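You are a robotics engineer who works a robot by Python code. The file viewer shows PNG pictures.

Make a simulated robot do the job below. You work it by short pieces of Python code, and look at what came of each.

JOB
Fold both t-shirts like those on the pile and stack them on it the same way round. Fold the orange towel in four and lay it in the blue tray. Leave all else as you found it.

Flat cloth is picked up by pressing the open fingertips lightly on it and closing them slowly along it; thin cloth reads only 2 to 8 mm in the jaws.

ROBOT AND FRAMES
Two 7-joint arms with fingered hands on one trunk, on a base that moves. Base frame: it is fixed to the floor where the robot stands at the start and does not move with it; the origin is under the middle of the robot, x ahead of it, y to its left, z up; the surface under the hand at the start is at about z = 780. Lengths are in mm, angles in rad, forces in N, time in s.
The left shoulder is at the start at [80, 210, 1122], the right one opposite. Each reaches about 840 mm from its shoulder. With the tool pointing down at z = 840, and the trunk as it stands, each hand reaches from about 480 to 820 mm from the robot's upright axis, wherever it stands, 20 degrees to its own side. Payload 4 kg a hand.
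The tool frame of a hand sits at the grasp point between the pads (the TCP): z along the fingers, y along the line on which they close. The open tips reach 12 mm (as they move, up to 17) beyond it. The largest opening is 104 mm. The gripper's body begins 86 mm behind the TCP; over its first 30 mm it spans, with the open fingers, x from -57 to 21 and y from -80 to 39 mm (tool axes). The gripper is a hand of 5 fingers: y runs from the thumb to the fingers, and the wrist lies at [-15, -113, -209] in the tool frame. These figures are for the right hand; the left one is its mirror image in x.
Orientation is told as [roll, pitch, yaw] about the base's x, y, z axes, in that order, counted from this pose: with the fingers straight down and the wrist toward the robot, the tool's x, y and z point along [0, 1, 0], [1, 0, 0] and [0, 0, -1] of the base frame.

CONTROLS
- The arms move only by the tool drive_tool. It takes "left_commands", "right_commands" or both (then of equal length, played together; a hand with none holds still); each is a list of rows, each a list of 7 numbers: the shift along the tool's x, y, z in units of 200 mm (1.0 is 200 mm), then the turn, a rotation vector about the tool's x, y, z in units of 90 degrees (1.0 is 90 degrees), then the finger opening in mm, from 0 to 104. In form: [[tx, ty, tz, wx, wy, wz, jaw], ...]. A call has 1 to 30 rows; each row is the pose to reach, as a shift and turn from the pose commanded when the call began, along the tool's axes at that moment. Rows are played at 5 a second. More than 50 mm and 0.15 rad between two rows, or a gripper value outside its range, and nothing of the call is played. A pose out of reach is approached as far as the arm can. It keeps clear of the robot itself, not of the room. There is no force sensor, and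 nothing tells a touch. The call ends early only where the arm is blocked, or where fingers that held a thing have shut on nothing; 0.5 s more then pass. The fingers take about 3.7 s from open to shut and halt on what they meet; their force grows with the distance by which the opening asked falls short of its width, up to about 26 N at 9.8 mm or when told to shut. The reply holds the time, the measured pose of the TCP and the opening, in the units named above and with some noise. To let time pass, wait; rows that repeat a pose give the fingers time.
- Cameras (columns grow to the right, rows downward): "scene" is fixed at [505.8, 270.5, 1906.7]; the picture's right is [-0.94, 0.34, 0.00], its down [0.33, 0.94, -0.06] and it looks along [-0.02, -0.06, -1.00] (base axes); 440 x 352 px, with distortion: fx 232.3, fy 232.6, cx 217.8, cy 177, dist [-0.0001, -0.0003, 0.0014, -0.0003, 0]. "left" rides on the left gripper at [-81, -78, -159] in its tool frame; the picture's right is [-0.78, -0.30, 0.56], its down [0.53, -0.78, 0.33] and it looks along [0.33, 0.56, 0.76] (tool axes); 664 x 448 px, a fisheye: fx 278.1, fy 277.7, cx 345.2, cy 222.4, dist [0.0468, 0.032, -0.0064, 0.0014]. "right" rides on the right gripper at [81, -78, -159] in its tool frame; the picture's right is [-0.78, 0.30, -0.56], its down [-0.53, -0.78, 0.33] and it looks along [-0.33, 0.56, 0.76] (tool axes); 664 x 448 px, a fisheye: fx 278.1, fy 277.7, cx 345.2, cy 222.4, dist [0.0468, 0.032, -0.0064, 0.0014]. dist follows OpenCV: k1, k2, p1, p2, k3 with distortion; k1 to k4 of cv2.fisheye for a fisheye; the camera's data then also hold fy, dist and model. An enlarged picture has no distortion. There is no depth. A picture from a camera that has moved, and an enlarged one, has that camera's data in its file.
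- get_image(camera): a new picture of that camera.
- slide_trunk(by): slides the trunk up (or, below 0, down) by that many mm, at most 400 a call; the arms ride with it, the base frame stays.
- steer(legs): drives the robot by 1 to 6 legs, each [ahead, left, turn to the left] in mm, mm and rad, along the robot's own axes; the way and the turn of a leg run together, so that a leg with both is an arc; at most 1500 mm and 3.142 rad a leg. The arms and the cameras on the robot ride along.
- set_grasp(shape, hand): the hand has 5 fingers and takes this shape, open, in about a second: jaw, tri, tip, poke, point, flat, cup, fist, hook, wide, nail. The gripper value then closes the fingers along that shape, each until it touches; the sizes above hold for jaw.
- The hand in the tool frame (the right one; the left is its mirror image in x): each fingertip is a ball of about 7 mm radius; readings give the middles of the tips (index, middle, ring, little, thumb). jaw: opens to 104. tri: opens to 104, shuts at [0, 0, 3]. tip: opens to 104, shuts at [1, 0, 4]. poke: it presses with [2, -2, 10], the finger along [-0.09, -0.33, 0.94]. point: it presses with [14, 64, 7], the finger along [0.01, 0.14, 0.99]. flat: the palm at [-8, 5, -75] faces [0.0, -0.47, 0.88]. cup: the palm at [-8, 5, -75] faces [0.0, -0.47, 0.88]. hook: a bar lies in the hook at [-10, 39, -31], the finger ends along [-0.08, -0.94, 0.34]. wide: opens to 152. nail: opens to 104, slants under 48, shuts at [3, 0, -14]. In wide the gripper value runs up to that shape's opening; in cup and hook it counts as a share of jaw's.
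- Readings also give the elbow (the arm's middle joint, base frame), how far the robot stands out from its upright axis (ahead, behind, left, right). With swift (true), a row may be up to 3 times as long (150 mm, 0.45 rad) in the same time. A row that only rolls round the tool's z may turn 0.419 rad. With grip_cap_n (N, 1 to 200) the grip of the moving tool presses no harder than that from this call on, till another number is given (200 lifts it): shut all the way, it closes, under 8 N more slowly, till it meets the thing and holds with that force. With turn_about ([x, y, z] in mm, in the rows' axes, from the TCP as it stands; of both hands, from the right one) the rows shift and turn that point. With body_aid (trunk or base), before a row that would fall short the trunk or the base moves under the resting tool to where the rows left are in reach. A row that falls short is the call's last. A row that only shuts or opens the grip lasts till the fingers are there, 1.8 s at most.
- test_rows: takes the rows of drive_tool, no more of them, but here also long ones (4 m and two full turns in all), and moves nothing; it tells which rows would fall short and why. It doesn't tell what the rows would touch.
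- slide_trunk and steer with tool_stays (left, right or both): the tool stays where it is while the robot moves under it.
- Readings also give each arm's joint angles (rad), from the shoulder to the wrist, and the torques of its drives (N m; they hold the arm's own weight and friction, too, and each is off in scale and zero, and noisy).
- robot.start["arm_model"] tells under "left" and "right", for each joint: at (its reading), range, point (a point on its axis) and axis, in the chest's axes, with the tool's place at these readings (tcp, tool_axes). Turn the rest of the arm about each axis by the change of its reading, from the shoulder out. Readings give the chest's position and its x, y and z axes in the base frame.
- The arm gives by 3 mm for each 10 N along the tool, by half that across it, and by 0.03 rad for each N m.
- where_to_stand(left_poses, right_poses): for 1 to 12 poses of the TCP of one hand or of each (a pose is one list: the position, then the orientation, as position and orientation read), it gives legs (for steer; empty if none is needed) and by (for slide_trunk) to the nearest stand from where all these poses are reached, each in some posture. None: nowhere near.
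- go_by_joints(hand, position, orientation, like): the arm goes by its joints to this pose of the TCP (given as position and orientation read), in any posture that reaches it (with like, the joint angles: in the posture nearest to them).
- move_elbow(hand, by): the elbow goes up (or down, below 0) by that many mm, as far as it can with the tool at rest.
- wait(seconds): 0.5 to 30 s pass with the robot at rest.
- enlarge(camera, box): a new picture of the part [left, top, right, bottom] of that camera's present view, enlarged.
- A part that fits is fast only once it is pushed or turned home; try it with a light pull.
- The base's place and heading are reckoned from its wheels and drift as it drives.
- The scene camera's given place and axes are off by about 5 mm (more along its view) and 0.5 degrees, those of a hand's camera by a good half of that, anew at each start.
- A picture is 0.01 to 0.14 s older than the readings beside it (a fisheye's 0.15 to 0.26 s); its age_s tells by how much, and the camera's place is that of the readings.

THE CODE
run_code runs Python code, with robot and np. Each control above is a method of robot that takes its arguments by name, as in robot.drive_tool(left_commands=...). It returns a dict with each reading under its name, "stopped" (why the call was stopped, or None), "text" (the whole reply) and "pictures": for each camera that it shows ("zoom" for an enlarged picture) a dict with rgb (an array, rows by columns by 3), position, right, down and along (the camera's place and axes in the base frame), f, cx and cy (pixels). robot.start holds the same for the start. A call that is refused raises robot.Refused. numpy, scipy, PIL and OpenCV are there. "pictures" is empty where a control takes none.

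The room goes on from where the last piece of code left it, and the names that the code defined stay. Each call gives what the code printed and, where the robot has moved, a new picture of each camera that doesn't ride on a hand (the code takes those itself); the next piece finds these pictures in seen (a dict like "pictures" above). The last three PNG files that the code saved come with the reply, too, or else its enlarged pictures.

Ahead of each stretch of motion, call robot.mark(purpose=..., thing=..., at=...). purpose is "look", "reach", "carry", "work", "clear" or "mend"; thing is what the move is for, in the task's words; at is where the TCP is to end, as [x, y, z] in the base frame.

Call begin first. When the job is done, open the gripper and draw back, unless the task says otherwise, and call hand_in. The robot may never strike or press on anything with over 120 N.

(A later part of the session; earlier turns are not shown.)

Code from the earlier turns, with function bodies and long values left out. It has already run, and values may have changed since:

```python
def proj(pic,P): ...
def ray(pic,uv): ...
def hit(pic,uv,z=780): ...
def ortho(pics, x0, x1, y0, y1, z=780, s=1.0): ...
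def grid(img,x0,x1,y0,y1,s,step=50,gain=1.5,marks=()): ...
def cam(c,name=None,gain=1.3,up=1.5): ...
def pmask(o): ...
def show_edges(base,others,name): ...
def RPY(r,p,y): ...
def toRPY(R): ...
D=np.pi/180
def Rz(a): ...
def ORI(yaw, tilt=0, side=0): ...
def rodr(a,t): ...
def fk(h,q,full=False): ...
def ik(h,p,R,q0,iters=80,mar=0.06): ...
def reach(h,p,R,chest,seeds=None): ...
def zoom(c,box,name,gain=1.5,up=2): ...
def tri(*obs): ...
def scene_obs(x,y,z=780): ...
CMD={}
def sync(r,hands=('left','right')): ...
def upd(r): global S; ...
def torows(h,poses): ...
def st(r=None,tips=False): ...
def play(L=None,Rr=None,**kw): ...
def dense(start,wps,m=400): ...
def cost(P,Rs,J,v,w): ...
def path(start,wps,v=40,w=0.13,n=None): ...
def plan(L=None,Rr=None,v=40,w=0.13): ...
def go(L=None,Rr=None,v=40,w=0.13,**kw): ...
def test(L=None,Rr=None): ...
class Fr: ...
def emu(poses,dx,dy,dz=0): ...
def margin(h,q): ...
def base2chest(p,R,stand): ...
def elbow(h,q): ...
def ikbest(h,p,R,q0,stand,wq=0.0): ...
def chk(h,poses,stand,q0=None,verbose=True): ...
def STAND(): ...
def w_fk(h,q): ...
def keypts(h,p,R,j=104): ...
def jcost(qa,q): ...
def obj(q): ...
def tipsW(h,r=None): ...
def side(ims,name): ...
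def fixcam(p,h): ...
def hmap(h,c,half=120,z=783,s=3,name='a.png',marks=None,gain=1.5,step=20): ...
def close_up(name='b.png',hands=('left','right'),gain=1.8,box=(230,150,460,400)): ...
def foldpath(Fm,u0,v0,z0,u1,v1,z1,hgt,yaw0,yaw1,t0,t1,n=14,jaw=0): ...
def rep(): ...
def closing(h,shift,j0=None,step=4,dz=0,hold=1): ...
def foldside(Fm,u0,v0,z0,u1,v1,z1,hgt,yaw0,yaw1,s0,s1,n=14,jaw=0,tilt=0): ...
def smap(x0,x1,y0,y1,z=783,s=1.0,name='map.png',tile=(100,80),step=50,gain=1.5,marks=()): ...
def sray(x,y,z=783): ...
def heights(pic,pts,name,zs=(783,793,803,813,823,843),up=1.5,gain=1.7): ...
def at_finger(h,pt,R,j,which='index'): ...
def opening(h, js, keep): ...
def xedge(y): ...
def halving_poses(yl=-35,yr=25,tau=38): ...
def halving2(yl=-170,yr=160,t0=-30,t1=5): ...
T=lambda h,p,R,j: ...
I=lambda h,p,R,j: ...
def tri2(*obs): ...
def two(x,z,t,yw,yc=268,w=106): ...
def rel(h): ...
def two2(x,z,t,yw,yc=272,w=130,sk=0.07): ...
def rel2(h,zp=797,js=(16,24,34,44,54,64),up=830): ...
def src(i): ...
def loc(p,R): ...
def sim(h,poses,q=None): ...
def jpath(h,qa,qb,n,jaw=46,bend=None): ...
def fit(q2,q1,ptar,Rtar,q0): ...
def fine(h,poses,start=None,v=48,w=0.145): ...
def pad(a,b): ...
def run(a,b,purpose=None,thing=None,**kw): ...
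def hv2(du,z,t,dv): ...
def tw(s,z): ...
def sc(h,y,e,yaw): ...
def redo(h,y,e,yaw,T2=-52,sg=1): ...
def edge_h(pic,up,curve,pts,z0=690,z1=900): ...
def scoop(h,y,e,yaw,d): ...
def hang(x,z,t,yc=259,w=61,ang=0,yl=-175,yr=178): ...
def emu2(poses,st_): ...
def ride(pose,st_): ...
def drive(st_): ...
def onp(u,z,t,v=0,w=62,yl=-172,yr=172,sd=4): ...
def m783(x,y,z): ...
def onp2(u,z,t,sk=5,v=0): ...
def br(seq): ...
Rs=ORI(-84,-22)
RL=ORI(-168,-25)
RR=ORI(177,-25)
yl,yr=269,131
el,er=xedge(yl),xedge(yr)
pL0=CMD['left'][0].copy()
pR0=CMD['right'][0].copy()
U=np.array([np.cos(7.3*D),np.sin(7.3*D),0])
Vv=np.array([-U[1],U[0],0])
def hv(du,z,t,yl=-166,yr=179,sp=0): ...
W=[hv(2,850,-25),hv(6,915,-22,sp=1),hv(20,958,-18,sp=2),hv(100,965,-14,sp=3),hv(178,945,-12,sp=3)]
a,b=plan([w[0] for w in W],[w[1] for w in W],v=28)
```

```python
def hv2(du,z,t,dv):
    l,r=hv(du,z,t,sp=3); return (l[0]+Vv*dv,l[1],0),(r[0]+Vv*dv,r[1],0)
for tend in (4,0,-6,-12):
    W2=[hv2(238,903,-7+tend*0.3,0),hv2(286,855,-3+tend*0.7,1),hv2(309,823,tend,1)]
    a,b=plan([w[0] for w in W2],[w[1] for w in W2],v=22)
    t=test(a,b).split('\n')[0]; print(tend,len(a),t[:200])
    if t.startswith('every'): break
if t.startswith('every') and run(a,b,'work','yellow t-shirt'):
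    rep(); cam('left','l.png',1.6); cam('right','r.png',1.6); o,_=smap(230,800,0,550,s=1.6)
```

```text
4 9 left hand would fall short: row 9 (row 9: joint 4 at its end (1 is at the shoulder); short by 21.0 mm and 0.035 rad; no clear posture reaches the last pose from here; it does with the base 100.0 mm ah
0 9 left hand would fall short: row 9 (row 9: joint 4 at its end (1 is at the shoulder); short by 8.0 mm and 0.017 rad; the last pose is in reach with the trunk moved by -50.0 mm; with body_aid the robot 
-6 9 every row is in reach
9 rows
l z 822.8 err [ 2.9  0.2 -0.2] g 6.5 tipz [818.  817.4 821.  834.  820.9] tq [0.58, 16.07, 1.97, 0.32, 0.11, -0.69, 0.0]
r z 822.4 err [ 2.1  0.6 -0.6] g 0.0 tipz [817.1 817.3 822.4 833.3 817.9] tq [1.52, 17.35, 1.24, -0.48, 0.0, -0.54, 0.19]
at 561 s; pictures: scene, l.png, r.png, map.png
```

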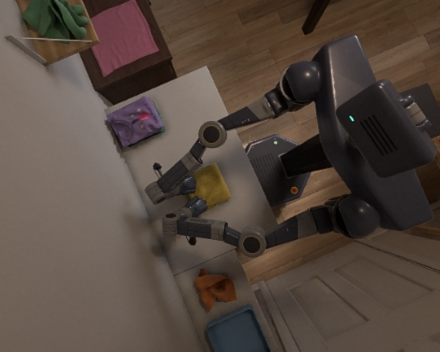

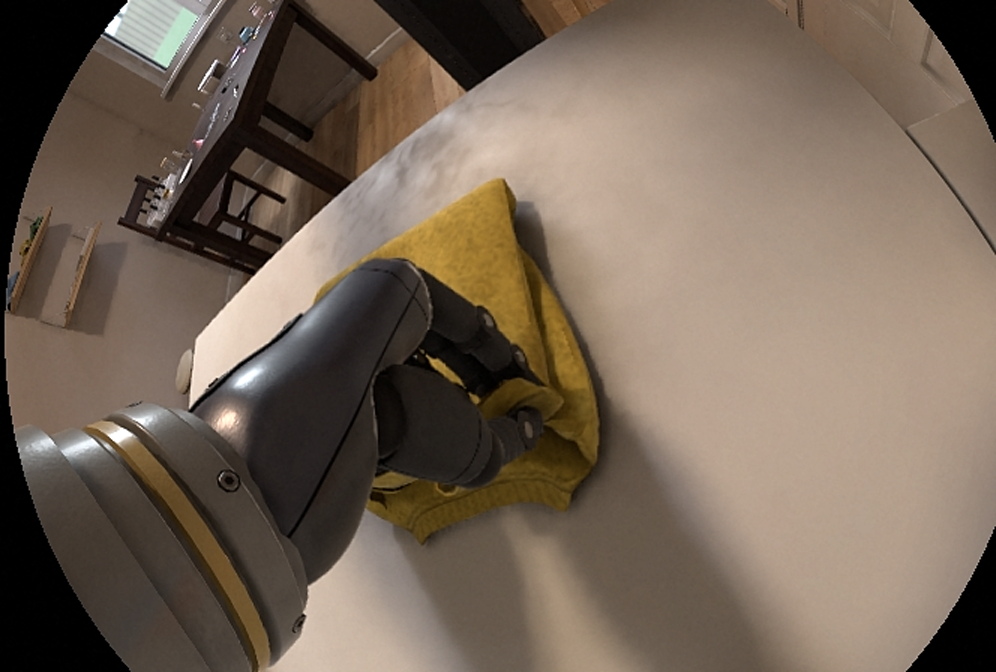

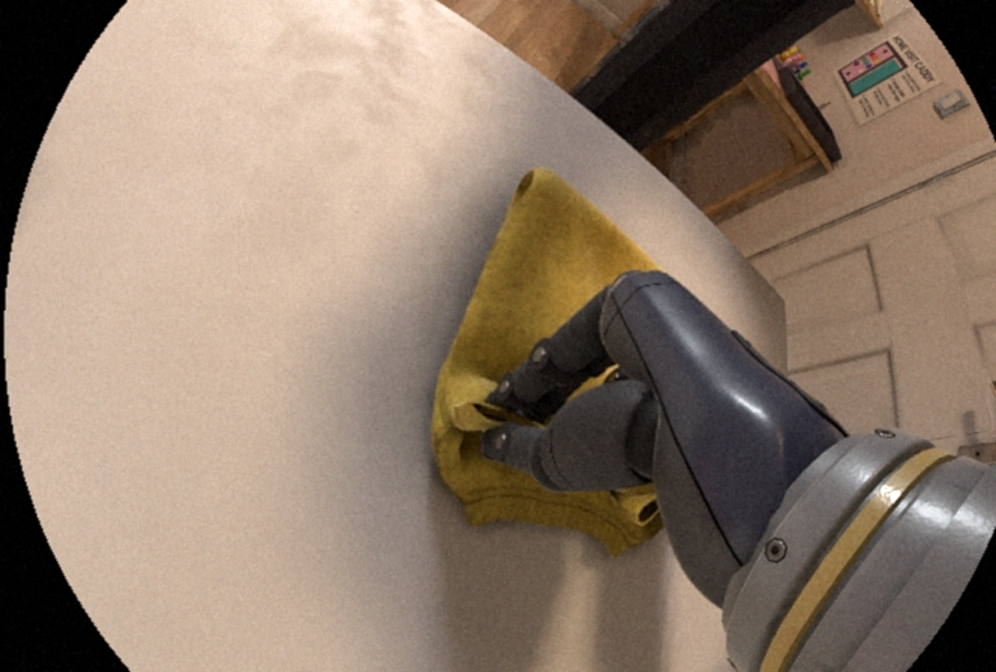

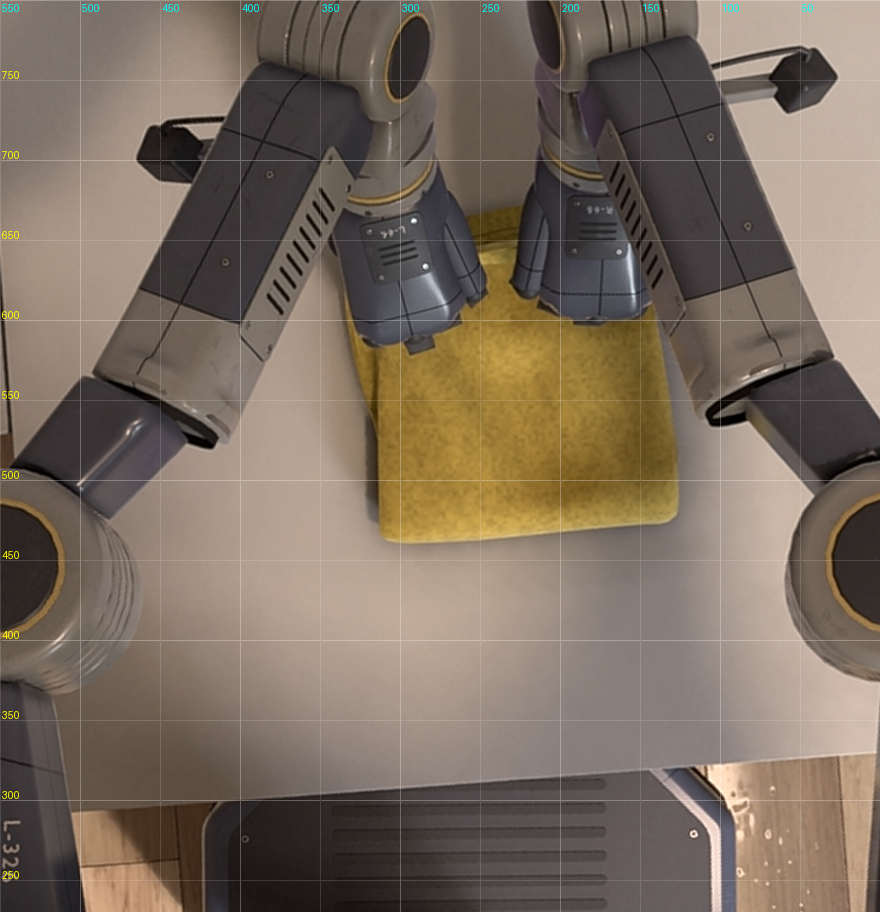

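```python
fl=tipsW('left')[0]; fr=tipsW('right')[0]; print(fl,fr)
seq=[(0,0,-9,10),(2,-1,-13,18),(8,-3,-17,26),(15,-5,-20,28),(22,-4,-22,28),(24,14,-23,30),(14,45,-23,34)]
a=[I('left',fl+U*dx+[0,0,dz],ORI(-166,t),j) for dx,dz,t,j in seq]; b=[I('right',fr+U*dx+[0,0,dz],ORI(179,t),j) for dx,dz,t,j in seq]
a+=path(a[-1],[(np.array([590,275,880.]),ORI(-168,-10),70),(np.array([566,237,868.]),ORI(-173,0),100)],n=7)
b+=path(b[-1],[(np.array([560,85,895.]),ORI(172,-20),60),(np.array([400,30,885.]),ORI(165,-22),80)],n=7)
if run(a,b,'clear','yellow t-shirt'):
    st(); cam('left','l.png',1.6); cam('right','r.png',1.6); o,_=smap(230,800,0,550,s=1.6)
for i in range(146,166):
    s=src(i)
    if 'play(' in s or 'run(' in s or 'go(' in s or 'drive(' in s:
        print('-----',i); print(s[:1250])
```

```text
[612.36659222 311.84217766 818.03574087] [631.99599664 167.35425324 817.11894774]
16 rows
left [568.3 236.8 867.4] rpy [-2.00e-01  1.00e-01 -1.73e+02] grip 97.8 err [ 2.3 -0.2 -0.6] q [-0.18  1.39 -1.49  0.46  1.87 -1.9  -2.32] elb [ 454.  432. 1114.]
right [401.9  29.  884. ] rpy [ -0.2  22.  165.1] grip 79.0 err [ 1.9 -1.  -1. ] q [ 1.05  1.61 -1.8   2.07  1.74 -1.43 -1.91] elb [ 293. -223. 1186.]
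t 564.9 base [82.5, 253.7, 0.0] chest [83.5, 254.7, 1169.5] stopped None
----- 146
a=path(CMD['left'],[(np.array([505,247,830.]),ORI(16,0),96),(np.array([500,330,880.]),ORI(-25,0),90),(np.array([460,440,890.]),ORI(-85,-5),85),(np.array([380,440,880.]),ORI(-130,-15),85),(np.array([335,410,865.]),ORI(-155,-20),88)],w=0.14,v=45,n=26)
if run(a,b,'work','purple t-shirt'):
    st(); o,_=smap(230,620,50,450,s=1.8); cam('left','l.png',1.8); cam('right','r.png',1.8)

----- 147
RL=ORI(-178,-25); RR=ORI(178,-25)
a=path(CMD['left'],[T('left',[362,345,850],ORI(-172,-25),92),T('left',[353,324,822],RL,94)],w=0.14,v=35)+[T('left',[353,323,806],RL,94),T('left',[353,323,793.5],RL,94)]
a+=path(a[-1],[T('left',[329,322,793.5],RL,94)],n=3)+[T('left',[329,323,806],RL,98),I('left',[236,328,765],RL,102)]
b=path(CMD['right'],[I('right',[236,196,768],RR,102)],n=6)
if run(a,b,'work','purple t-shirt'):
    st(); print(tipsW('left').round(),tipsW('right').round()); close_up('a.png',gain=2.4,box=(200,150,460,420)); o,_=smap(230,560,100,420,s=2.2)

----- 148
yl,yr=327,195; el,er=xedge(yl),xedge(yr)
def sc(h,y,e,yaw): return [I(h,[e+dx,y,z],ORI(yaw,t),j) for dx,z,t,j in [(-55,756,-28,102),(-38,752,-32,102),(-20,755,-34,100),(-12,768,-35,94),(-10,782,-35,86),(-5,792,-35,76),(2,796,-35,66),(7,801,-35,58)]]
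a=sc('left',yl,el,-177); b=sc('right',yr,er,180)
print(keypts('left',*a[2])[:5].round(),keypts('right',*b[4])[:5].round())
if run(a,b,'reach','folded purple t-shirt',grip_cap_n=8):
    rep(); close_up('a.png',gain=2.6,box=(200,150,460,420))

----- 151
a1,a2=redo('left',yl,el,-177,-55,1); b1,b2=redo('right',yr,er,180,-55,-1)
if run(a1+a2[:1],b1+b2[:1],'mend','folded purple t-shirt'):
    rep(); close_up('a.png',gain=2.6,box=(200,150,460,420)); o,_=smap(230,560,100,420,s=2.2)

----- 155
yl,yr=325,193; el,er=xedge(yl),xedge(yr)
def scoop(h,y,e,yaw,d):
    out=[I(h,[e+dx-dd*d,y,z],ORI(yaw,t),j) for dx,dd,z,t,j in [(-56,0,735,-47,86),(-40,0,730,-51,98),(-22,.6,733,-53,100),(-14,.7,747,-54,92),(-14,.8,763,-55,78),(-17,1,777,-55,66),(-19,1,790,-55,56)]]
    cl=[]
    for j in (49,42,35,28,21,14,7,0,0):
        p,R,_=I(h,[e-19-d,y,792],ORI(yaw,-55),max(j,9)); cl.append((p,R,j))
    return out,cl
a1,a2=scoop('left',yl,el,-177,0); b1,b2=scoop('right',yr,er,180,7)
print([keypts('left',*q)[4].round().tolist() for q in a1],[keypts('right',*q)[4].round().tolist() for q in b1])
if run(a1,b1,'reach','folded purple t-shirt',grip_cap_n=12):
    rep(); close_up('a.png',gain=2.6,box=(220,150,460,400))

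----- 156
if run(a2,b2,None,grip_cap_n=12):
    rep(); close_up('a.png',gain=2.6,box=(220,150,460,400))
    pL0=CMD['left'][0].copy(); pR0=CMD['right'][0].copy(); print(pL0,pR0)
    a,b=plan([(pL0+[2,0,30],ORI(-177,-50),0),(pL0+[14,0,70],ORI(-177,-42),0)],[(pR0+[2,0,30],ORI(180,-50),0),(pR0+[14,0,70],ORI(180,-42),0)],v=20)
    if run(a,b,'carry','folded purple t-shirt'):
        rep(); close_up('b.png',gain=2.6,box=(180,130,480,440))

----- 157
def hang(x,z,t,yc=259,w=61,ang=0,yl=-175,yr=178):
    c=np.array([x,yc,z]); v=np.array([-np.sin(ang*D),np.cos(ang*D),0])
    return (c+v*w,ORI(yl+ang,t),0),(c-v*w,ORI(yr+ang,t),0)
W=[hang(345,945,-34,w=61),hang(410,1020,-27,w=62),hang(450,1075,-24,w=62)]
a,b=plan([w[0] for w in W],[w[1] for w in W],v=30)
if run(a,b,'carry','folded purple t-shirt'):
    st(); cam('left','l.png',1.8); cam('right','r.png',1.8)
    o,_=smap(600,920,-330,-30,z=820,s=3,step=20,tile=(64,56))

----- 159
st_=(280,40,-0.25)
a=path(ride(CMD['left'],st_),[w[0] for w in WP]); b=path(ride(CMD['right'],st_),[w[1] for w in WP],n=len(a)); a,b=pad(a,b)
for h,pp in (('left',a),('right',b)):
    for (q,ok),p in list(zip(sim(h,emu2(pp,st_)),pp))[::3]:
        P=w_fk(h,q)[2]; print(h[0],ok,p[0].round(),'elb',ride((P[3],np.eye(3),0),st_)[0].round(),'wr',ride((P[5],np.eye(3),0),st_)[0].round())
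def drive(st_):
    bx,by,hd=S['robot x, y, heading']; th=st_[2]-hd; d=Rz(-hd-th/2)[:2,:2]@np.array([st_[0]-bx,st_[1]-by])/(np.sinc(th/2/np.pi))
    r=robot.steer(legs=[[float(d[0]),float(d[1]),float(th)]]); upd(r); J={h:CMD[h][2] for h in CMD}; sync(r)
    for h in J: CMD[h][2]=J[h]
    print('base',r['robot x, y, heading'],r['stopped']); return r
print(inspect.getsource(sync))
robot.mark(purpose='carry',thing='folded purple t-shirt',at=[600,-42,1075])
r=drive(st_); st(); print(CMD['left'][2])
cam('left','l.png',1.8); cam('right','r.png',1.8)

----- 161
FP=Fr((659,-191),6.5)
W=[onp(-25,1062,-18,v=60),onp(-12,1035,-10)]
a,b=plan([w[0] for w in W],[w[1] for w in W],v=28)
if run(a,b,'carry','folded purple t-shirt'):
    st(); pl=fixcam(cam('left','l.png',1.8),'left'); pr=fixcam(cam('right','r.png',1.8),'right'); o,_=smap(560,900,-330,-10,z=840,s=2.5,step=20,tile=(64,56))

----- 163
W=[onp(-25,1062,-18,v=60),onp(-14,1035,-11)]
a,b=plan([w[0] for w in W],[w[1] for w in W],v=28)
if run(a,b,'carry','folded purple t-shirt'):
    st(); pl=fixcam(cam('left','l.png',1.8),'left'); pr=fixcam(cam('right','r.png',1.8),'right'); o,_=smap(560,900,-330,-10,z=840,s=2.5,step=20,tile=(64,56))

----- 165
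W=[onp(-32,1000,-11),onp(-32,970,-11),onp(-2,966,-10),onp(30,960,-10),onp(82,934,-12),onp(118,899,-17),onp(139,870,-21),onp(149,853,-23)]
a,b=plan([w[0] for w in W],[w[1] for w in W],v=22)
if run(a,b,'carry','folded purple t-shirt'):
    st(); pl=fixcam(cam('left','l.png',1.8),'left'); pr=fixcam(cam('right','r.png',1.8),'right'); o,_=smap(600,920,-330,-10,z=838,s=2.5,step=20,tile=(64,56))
at 565 s; pictures: scene, l.png, r.png, map.png
```

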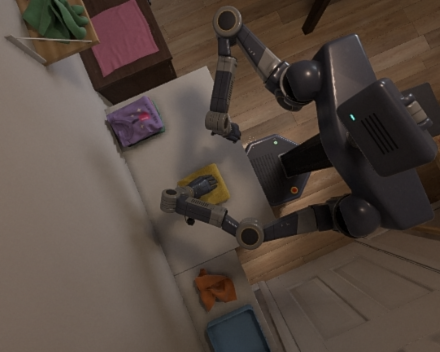

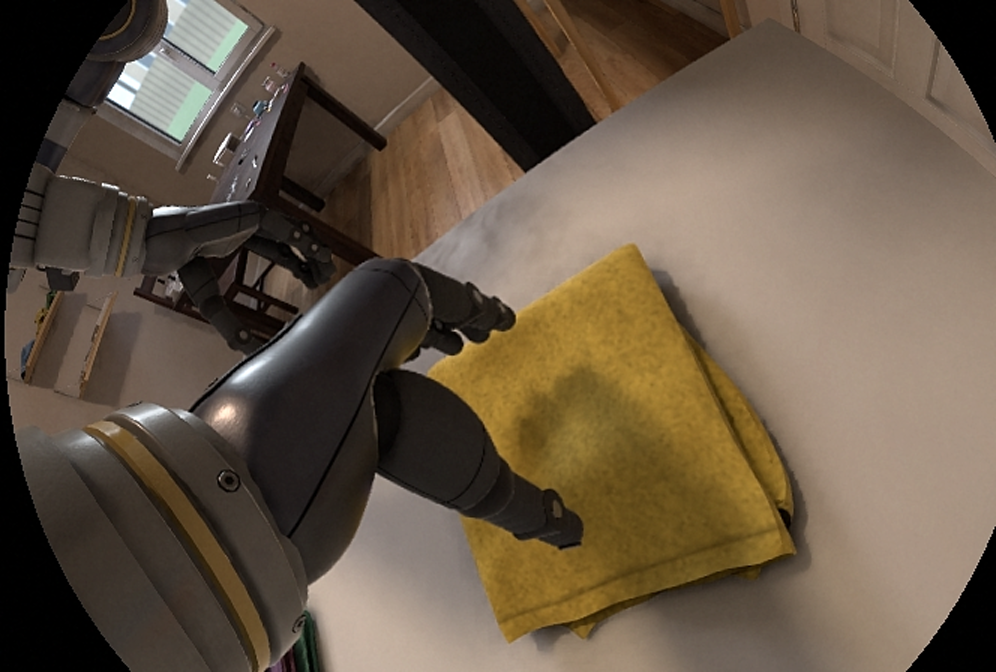

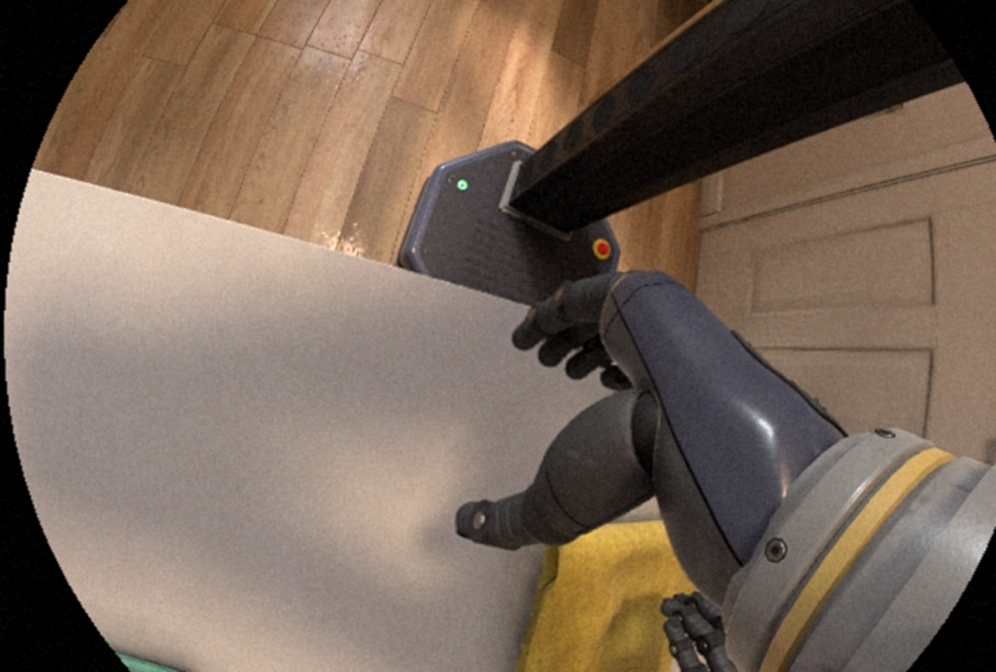

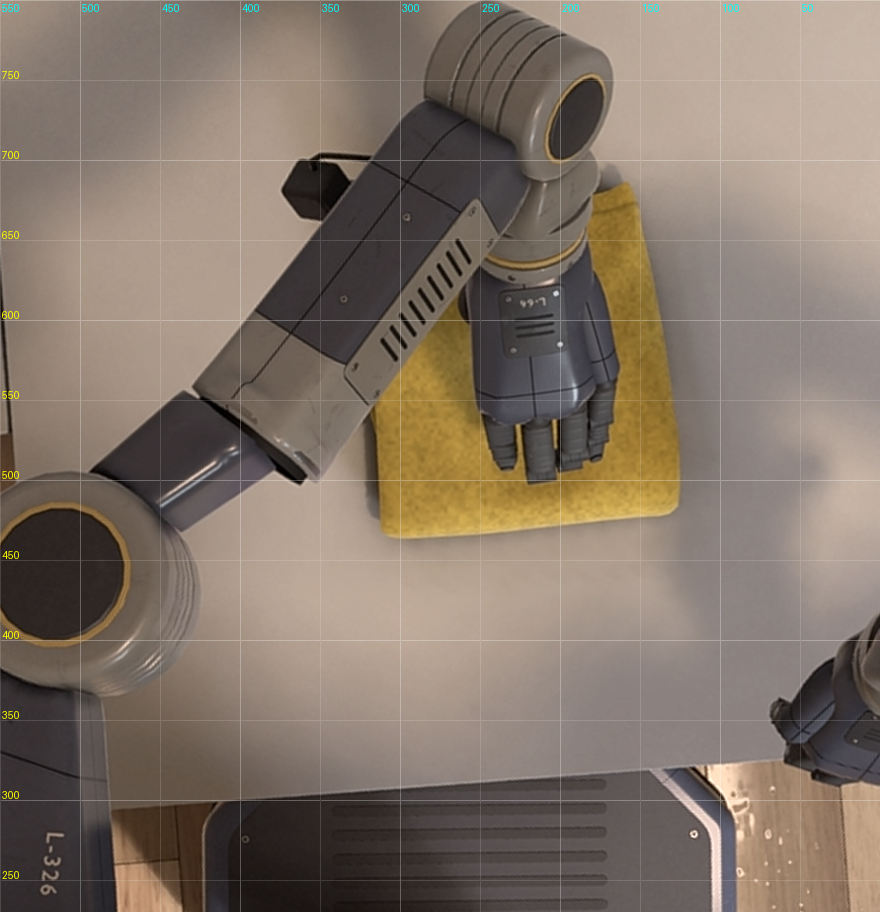

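```python
C0=np.array([574,234,0.])
for C1x,C1y in ((380,245),(400,245),(420,245),(440,245),(460,245),(380,290),(380,330)):
    C1=np.array([C1x,C1y,0.])
    def tw(s,z): return (np.r_[(C0+(C1-C0)*min(s/1.08,1))[:2],z],ORI(-173+177*s,0),100)
    a=[tw(0,825)]+[tw(s,796.5) for s in np.linspace(0,1.08,26)]
    r=sim('left',a); print(C1x,C1y,all(ok for q,ok in r),r[-1][0].round(2),test(a,None).split('\n')[0][:150])
```

```text
380 245 True [ 0.14  0.23 -1.44  1.93 -0.45 -1.95  1.44] every row is in reach
400 245 True [ 0.15  0.34 -1.46  1.9  -0.33 -1.95  1.49] every row is in reach
420 245 True [ 0.16  0.43 -1.46  1.87 -0.23 -1.93  1.52] every row is in reach
440 245 True [ 0.16  0.51 -1.46  1.83 -0.15 -1.9   1.54] every row is in reach
460 245 True [ 0.17  0.58 -1.45  1.79 -0.08 -1.87  1.56] every row is in reach
380 290 True [ 0.92  0.2  -2.11  2.06 -0.5  -1.87  1.35] every row is in reach
380 330 True [ 1.26  0.33 -2.4   2.15 -0.44 -1.82  1.36] every row is in reach
at 565 s; pictures: scene
```

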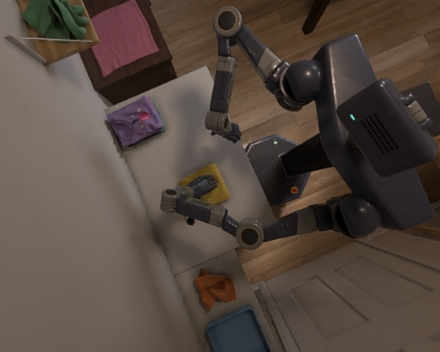

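```python
C1=np.array([462,245,0.])
def tw(s,z): return (np.r_[(C0+(C1-C0)*min(s/1.04,1))[:2],z],ORI(-173+177*s,0),100)
a=path(CMD['left'],[tw(0,826)],v=25)+[tw(0,813),tw(0,803),tw(0,797)]
a2=[tw(s,796.5) for s in np.linspace(0,1.04,25)[1:]]
if run(a,None,'work','folded yellow t-shirt'):
    rep()
    if run(a2[:12],None) and run(a2[12:],None):
        st(); o,_=smap(280,680,50,450,s=1.9); cam('left','l.png',1.6); cam('right','r.png',1.6)
```

```text
5 rows
l z 797.1 err [ 2.6 -0.3  0.1] g 97.0 tipz [794.2 792.7 796.6 816.  794.9] tq [-0.01, 15.09, 0.26, 0.09, 0.19, -0.42, 0.05]
r z 884.0 err [ 1.9 -0.9 -1. ] g 79.0 tipz [862.1 862.6 866.8 879.9 899.5] tq [1.0, 8.6, 3.9, 0.81, 0.34, -0.05, 0.16]
12 rows
12 rows
left [464.4 244.5 795.9] rpy [ 0.   0.2 11. ] grip 95.7 err [ 2.4 -0.5 -0.6] q [ 0.24  0.6  -1.51  1.82 -0.04 -1.79  1.46] elb [319. 525. 919.]
right [401.7  29.2 884.1] rpy [ -0.2  22.1 165.1] grip 79.0 err [ 1.7 -0.8 -0.9] q [ 1.05  1.61 -1.79  2.07  1.75 -1.43 -1.91] elb [ 293. -223. 1185.]
t 573.3 base [82.5, 253.7, 0.0] chest [82.3, 255.1, 1167.9] stopped None
at 574 s; pictures: scene, map.png, l.png, r.png
```

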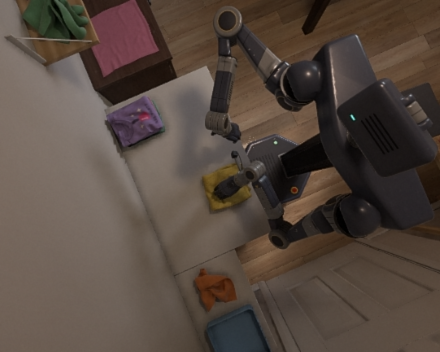

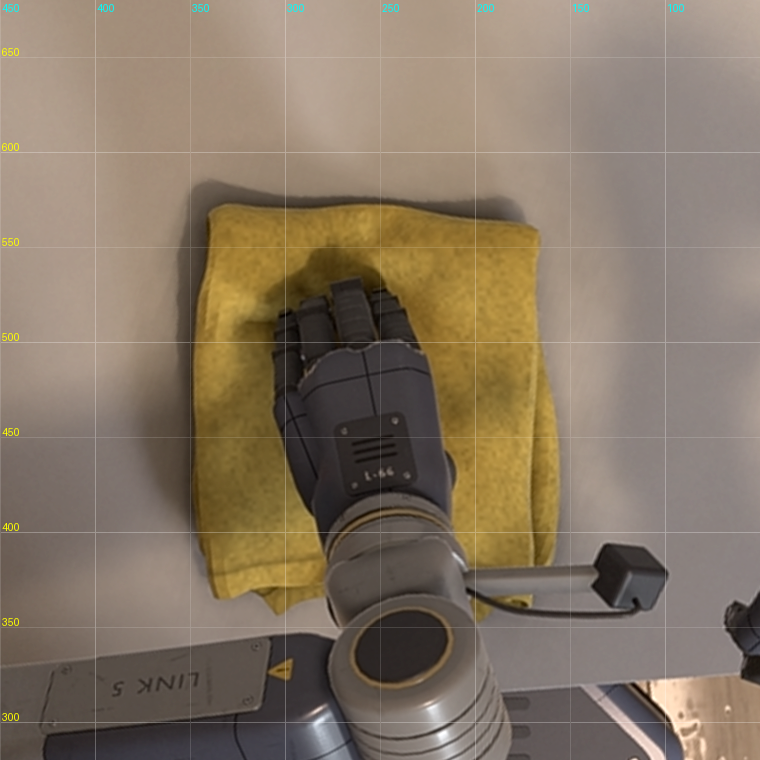

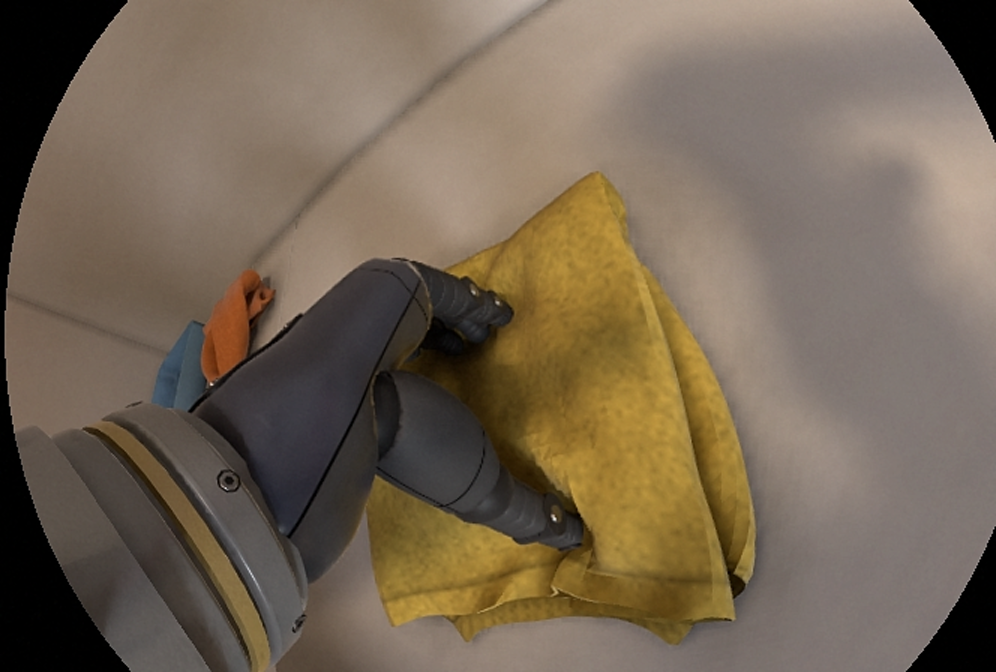

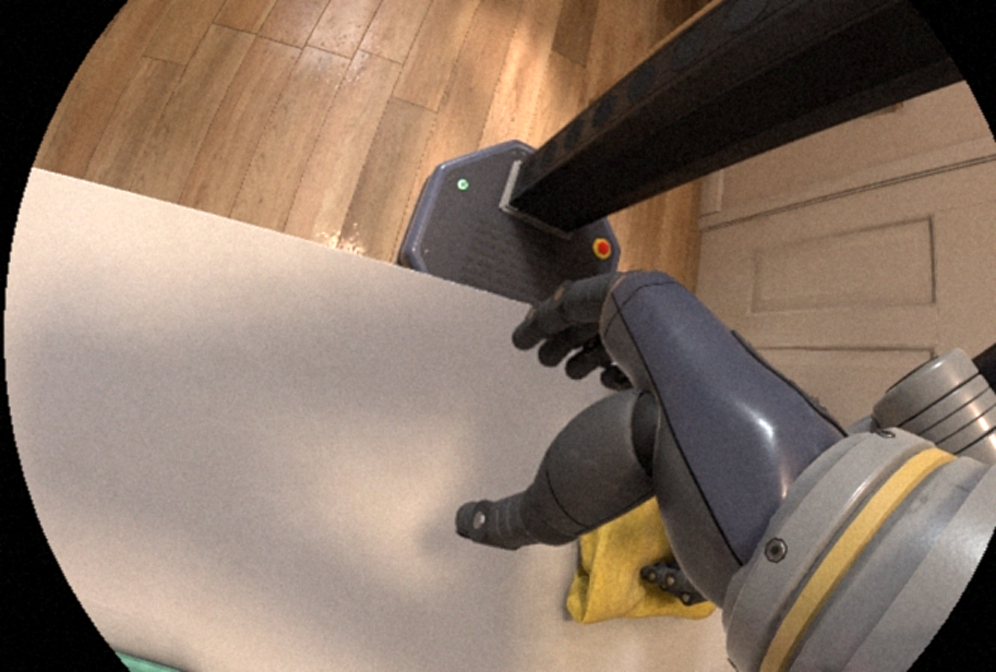

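```python
a=path(CMD['left'],[(np.array([378,243,796.5]),ORI(18,0),100)],n=6)
ex=path(a[-1],[(np.array([382,245,828.]),ORI(16,0),98),(np.array([430,310,868.]),ORI(-20,-2),92),(np.array([440,420,885.]),ORI(-85,-8),86),(np.array([370,420,875.]),ORI(-135,-20),86),(np.array([310,370,850.]),ORI(-168,-32),88)],w=0.14,v=45)
r=sim('left',a+ex); print([q.round(2).tolist() for q,ok in r][::4], all(ok for q,ok in r))
if run(a,None,'work','folded yellow t-shirt'):
    st(); o,_=smap(230,560,100,420,s=2.2); cam('left','l.png',1.6); cam('right','r.png',1.6)
    print(test(ex[:15],None).split('\n')[0])
```

```text
[[0.24, 0.57, -1.54, 1.85, -0.08, -1.83, 1.5], [0.17, 0.47, -1.59, 1.92, -0.18, -1.99, 1.63], [0.15, 0.13, -1.11, 2.17, -0.4, -1.82, 0.77], [0.53, 0.1, -0.87, 2.26, 0.18, -1.74, -0.11], [0.72, 0.32, -0.71, 2.12, 0.75, -1.96, -0.68], [0.89, 0.61, -0.99, 1.96, 1.12, -1.98, -0.96], [0.97, 0.77, -1.31, 2.08, 1.26, -1.99, -1.2], [0.92, 0.81, -1.61, 2.29, 1.12, -1.97, -1.37]] True
6 rows
left [380.  242.4 796.4] rpy [-0.1 -0.2 18.1] grip 94.6 err [ 2.  -0.6 -0.1] q [ 0.13  0.37 -1.53  1.92 -0.3  -2.01  1.59] elb [266. 499. 889.]
right [401.3  29.  884.3] rpy [ -0.2  22.1 165.1] grip 79.0 err [ 1.3 -1.  -0.7] q [ 1.05  1.61 -1.8   2.06  1.75 -1.43 -1.91] elb [ 293. -223. 1185.]
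t 575.9 base [82.5, 253.7, 0.0] chest [81.7, 254.8, 1168.3] stopped None
every row is in reach
at 577 s; pictures: scene, map.png, l.png, r.png
```

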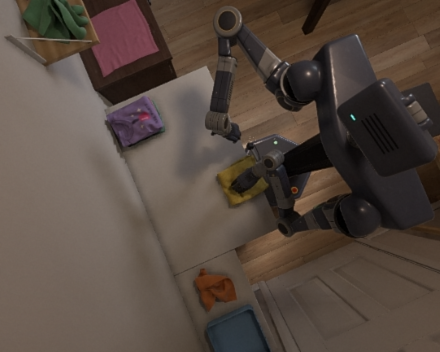

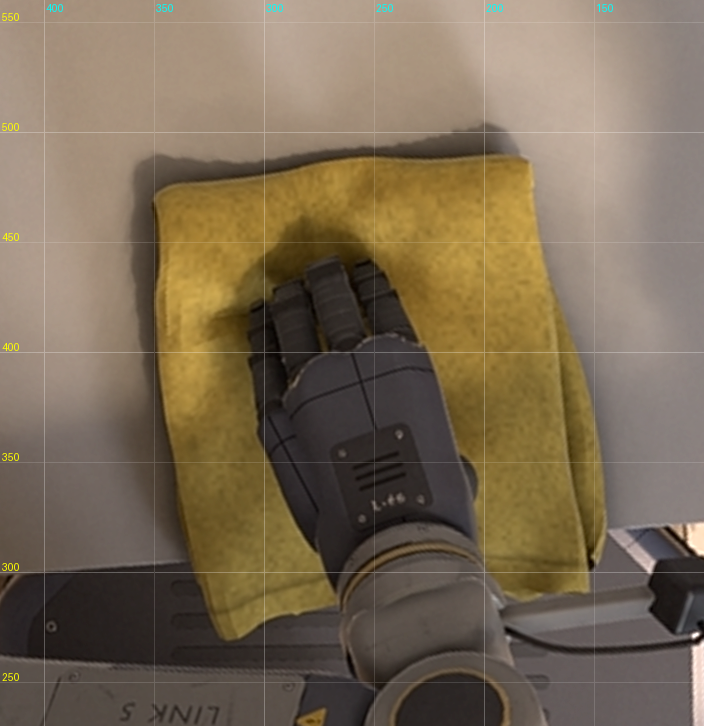

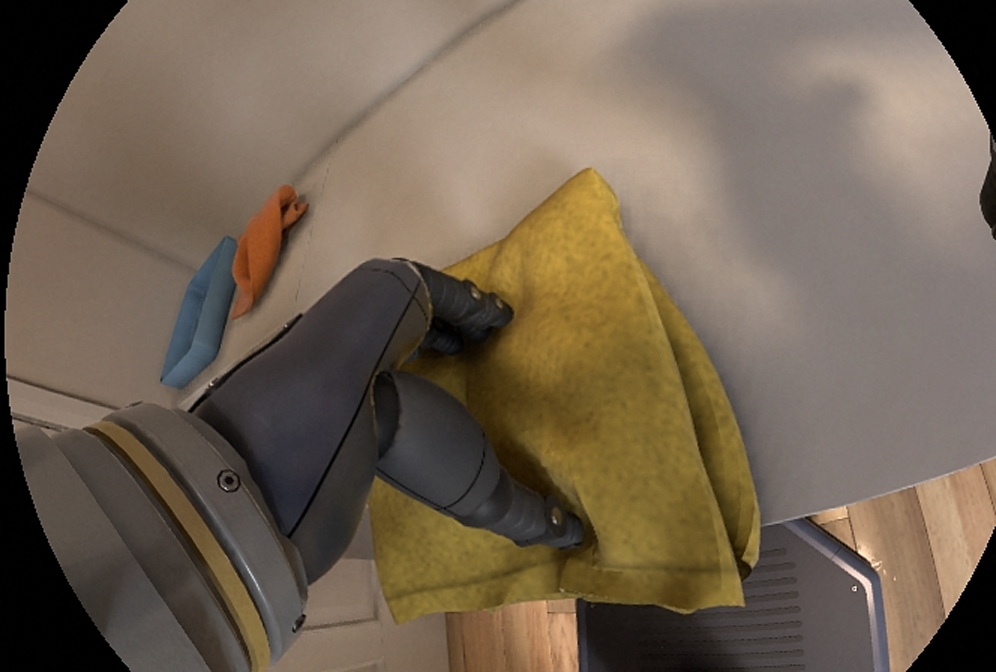

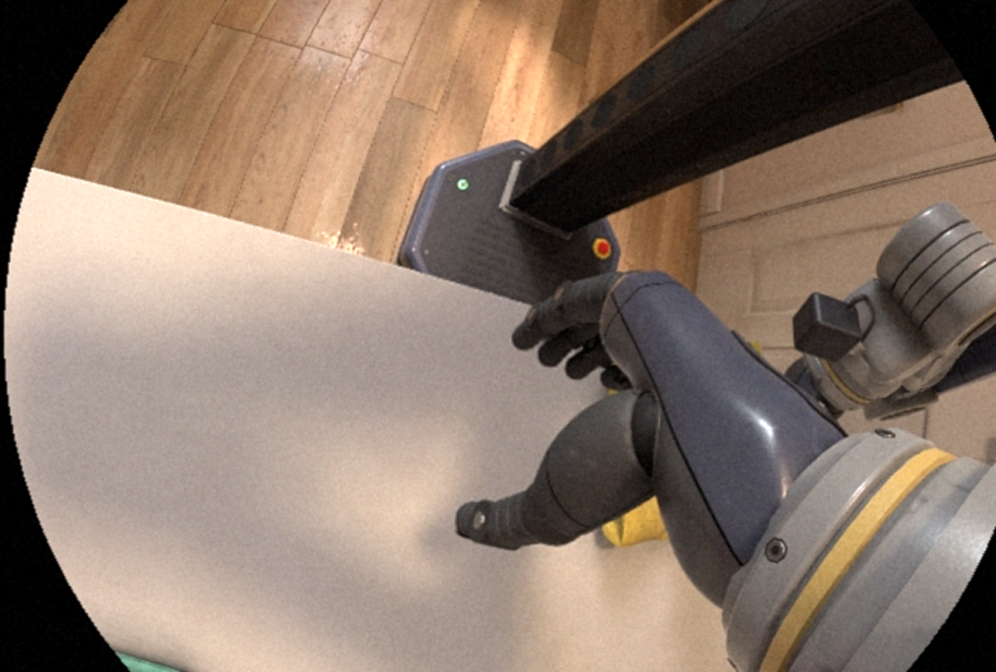

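```python
yl,yr=306,172; el,er=xedge(yl),xedge(yr)
ex=path(CMD['left'],[(np.array([386,245,830.]),ORI(16,0),98),(np.array([480,275,868.]),ORI(-8,-2),92),(np.array([480,370,885.]),ORI(-70,-8),86),(np.array([400,390,880.]),ORI(-125,-20),86),(np.array([310,350,850.]),ORI(-165,-34),86),I('left',[el-72,yl+4,770],ORI(-177,-43),86)],w=0.14,v=45)
b=path(CMD['right'],[(np.array([330,90,870.]),ORI(172,-30),84),(np.array([290,150,835.]),ORI(178,-38),86),I('right',[er-72,yr,770],ORI(180,-43),86)],n=12)
b=[CMD['right']]*(len(ex)-12)+b
r=sim('left',ex); print(len(ex),[q.round(2).tolist() for q,ok in r][::4], all(ok for q,ok in r), min(q[1] for q,ok in r))
k=len(ex)//2
if run(ex[:k],None,'reach','folded yellow t-shirt') and run(ex[k:],b[k:],'reach','folded yellow t-shirt'):
    st(); print(tipsW('left').round(),tipsW('right').round()); close_up('a.png',gain=2.4,box=(200,150,460,420)); o,_=smap(230,560,100,420,s=2.2)
```

```text
26 [[-0.12, 0.23, -1.09, 2.01, -0.48, -1.99, 1.23], [0.27, 0.36, -0.92, 2.06, 0.06, -1.72, 0.42], [0.54, 0.43, -0.82, 2.04, 0.58, -1.77, -0.27], [0.6, 0.58, -0.81, 1.89, 0.92, -1.91, -0.74], [0.74, 0.71, -1.11, 1.96, 1.13, -1.99, -1.02], [0.77, 0.79, -1.43, 2.18, 1.14, -1.99, -1.2], [0.49, 0.75, -1.89, 2.32, 0.73, -1.92, -1.17]] True 0.22500095496386266
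13 rows
13 rows
left [272.6 306.3 806.2] rpy [   0.    43.4 -176.9] grip 85.8 err [ 2.2  0.5 -1.2] q [ 0.13  0.94 -2.03  2.24  0.72 -1.72 -0.87] elb [403. 516. 999.]
right [280.6 177.9 806.9] rpy [  0.   43.  179.9] grip 85.0 err [ 0.8 -0.1 -0.5] q [ 0.14  1.2  -2.18  2.31  0.8  -1.5  -0.79] elb [ 438.  -10. 1069.]
t 582.8 base [82.5, 253.7, 0.0] chest [82.0, 255.5, 1168.1] stopped None
[[239. 310. 768.]
 [239. 293. 769.]
 [237. 277. 771.]
 [230. 262. 784.]
 [312. 308. 839.]] [[247. 172. 770.]
 [248. 188. 770.]
 [245. 205. 772.]
 [235. 220. 785.]
 [321. 178. 839.]]
at 583 s; pictures: scene, a.png, map.png
```

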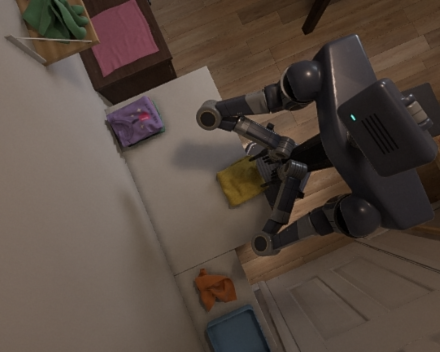

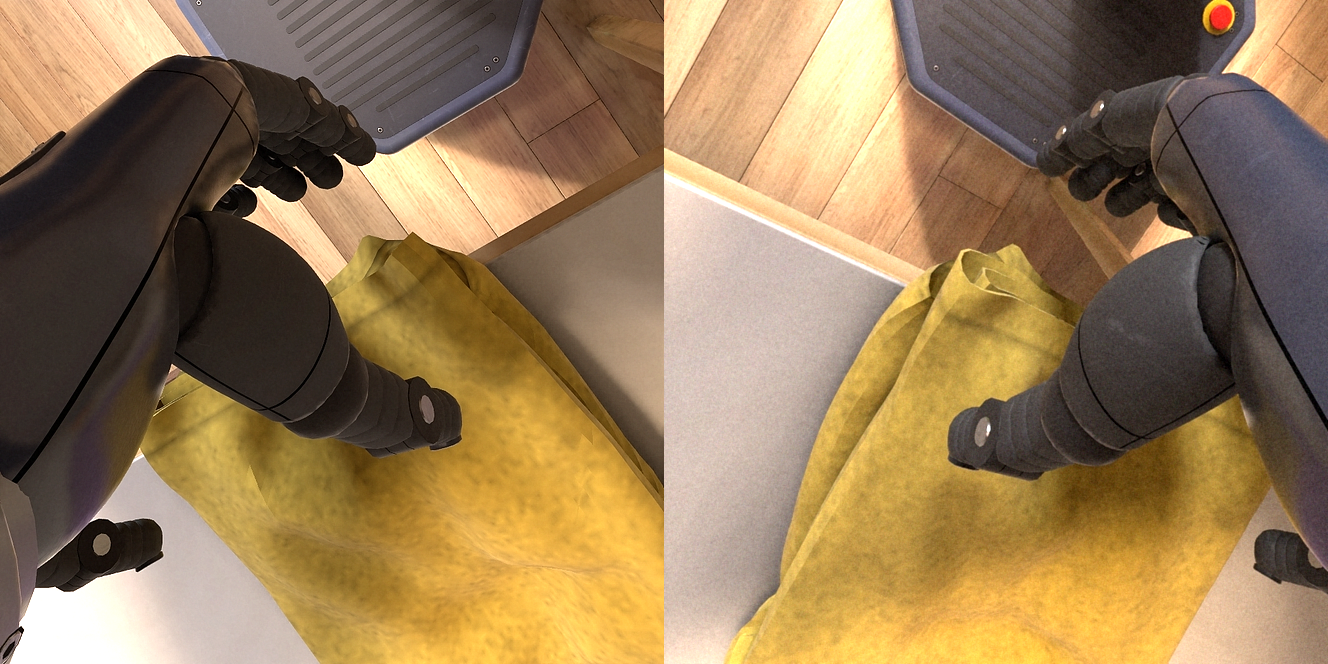

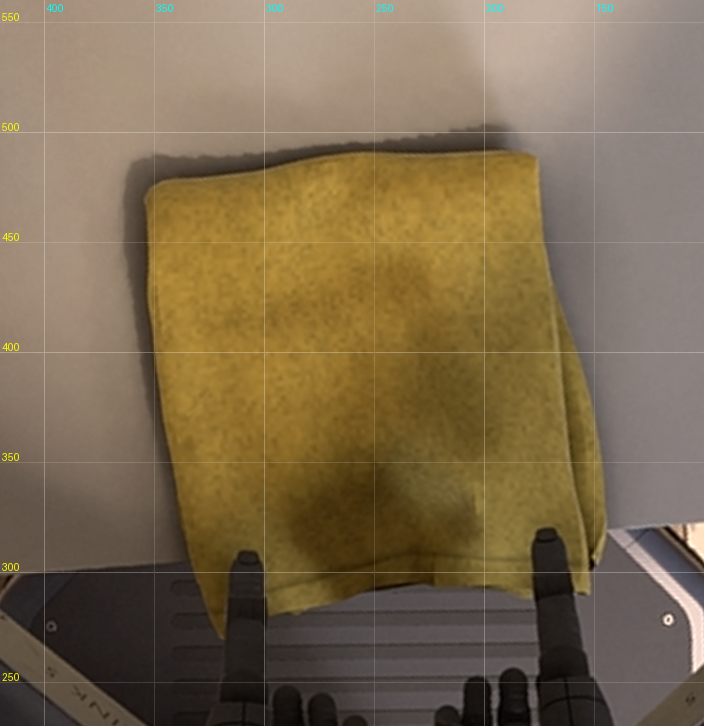

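```python
yl,yr=307,173; el,er=xedge(yl),xedge(yr)
a1,a2=scoop('left',yl,el,-176,-1); b1,b2=scoop('right',yr,er,181,-2)
print([keypts('left',*q)[4].round().tolist() for q in a1],[keypts('right',*q)[4].round().tolist() for q in b1])
if run(a1,b1,'reach','folded yellow t-shirt',grip_cap_n=12):
    rep(); close_up('a.png',gain=2.6,box=(220,150,460,400))
```

```text
[[319.0, 306.0, 810.0], [337.0, 306.0, 819.0], [354.0, 306.0, 826.0], [356.0, 305.0, 834.0], [346.0, 305.0, 840.0], [337.0, 304.0, 844.0], [329.0, 304.0, 849.0]] [[329.0, 180.0, 810.0], [347.0, 180.0, 819.0], [364.0, 180.0, 826.0], [366.0, 180.0, 834.0], [356.0, 180.0, 840.0], [347.0, 180.0, 844.0], [339.0, 180.0, 849.0]]
7 rows
l z 819.7 err [ 2.8  0.4 -1.7] g 62.1 tipz [786.3 786.1 789.3 796.9 848.6] tq [-0.16, 5.52, 2.57, 2.73, -0.39, -0.21, 0.0]
r z 820.3 err [ 1.8  0.3 -1.1] g 63.7 tipz [787.9 787.6 791.4 798.  850.9] tq [0.88, 6.62, 2.5, 3.72, -0.38, -0.16, 0.17]
at 585 s; pictures: scene, a.png
```

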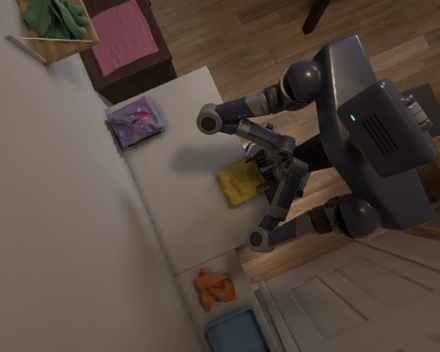

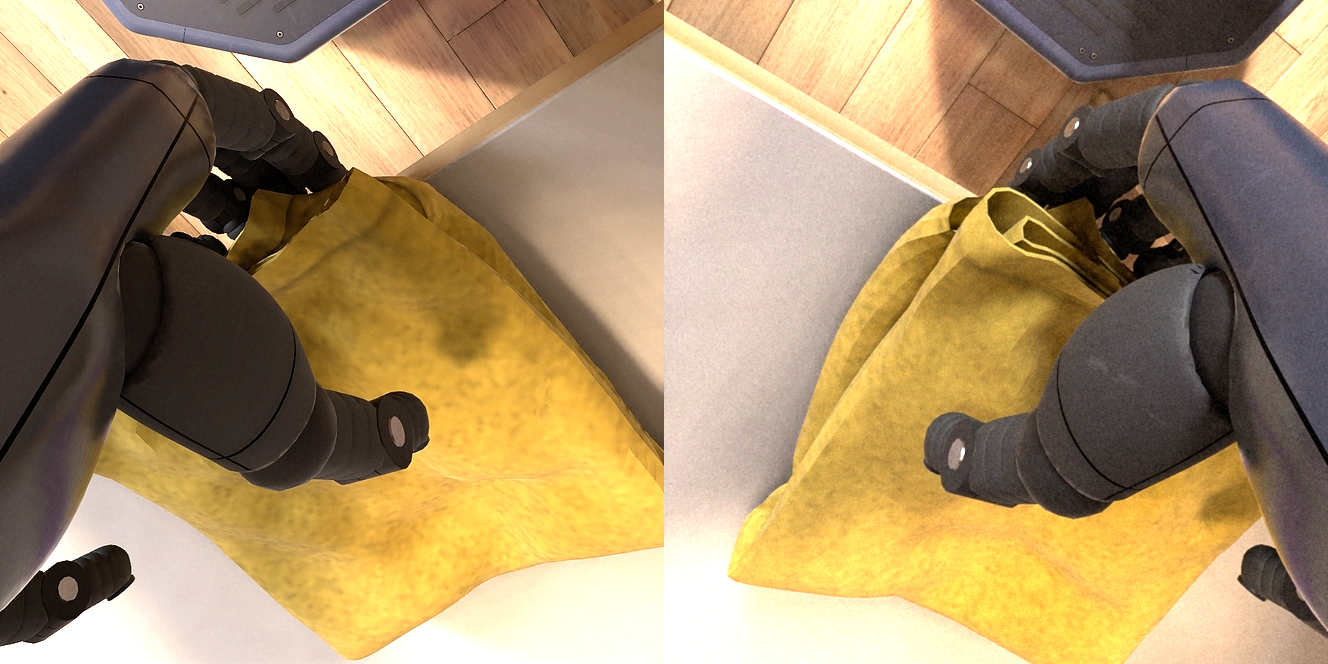

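```python
a2=[(p+np.array([min(i+1,4)*1.2,0,1]),R,j) for i,(p,R,j) in enumerate(a2)]; b2=[(p+np.array([min(i+1,4)*1.2,0,1]),R,j) for i,(p,R,j) in enumerate(b2)]
if run(a2,b2,None,grip_cap_n=12):
    rep(); close_up('a.png',gain=2.6,box=(220,150,460,400))
    pL0=CMD['left'][0].copy(); pR0=CMD['right'][0].copy(); print(pL0,pR0)
    a,b=plan([(pL0+[2,0,30],ORI(-176,-50),0),(pL0+[14,1,70],ORI(-176,-42),0)],[(pR0+[2,0,30],ORI(181,-50),0),(pR0+[14,1,70],ORI(181,-42),0)],v=20)
    if run(a,b,'carry','folded yellow t-shirt'):
        rep(); close_up('b.png',gain=2.6,box=(180,130,480,440))
```

```text
9 rows
l z 804.2 err [ 2.6  0.7 -0.9] g 7.8 tipz [794.3 794.5 800.3 805.1 810.4] tq [-0.33, 5.9, 2.65, 3.17, -0.36, -0.27, 0.0]
r z 804.5 err [ 2.   0.3 -0.6] g 7.0 tipz [794.7 793.9 799.3 805.5 810.3] tq [1.14, 7.11, 2.68, 4.4, -0.3, -0.18, 0.16]
[298.71206311 301.2661791  805.12413028] [308.84504536 179.06202494 805.12413028]
4 rows
l z 874.6 err [ 2.3 -0.2 -0.5] g 4.4 tipz [866.2 864.6 871.5 879.9 878.9] tq [-0.88, 6.36, 2.89, 1.03, -0.23, -0.11, 0.07]
r z 875.1 err [ 1.8  0.1 -0. ] g 4.4 tipz [866.  866.4 871.5 880.6 879.5] tq [0.74, 7.84, 3.03, 2.3, -0.23, -0.05, 0.19]
at 590 s; pictures: scene, a.png, b.png
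```

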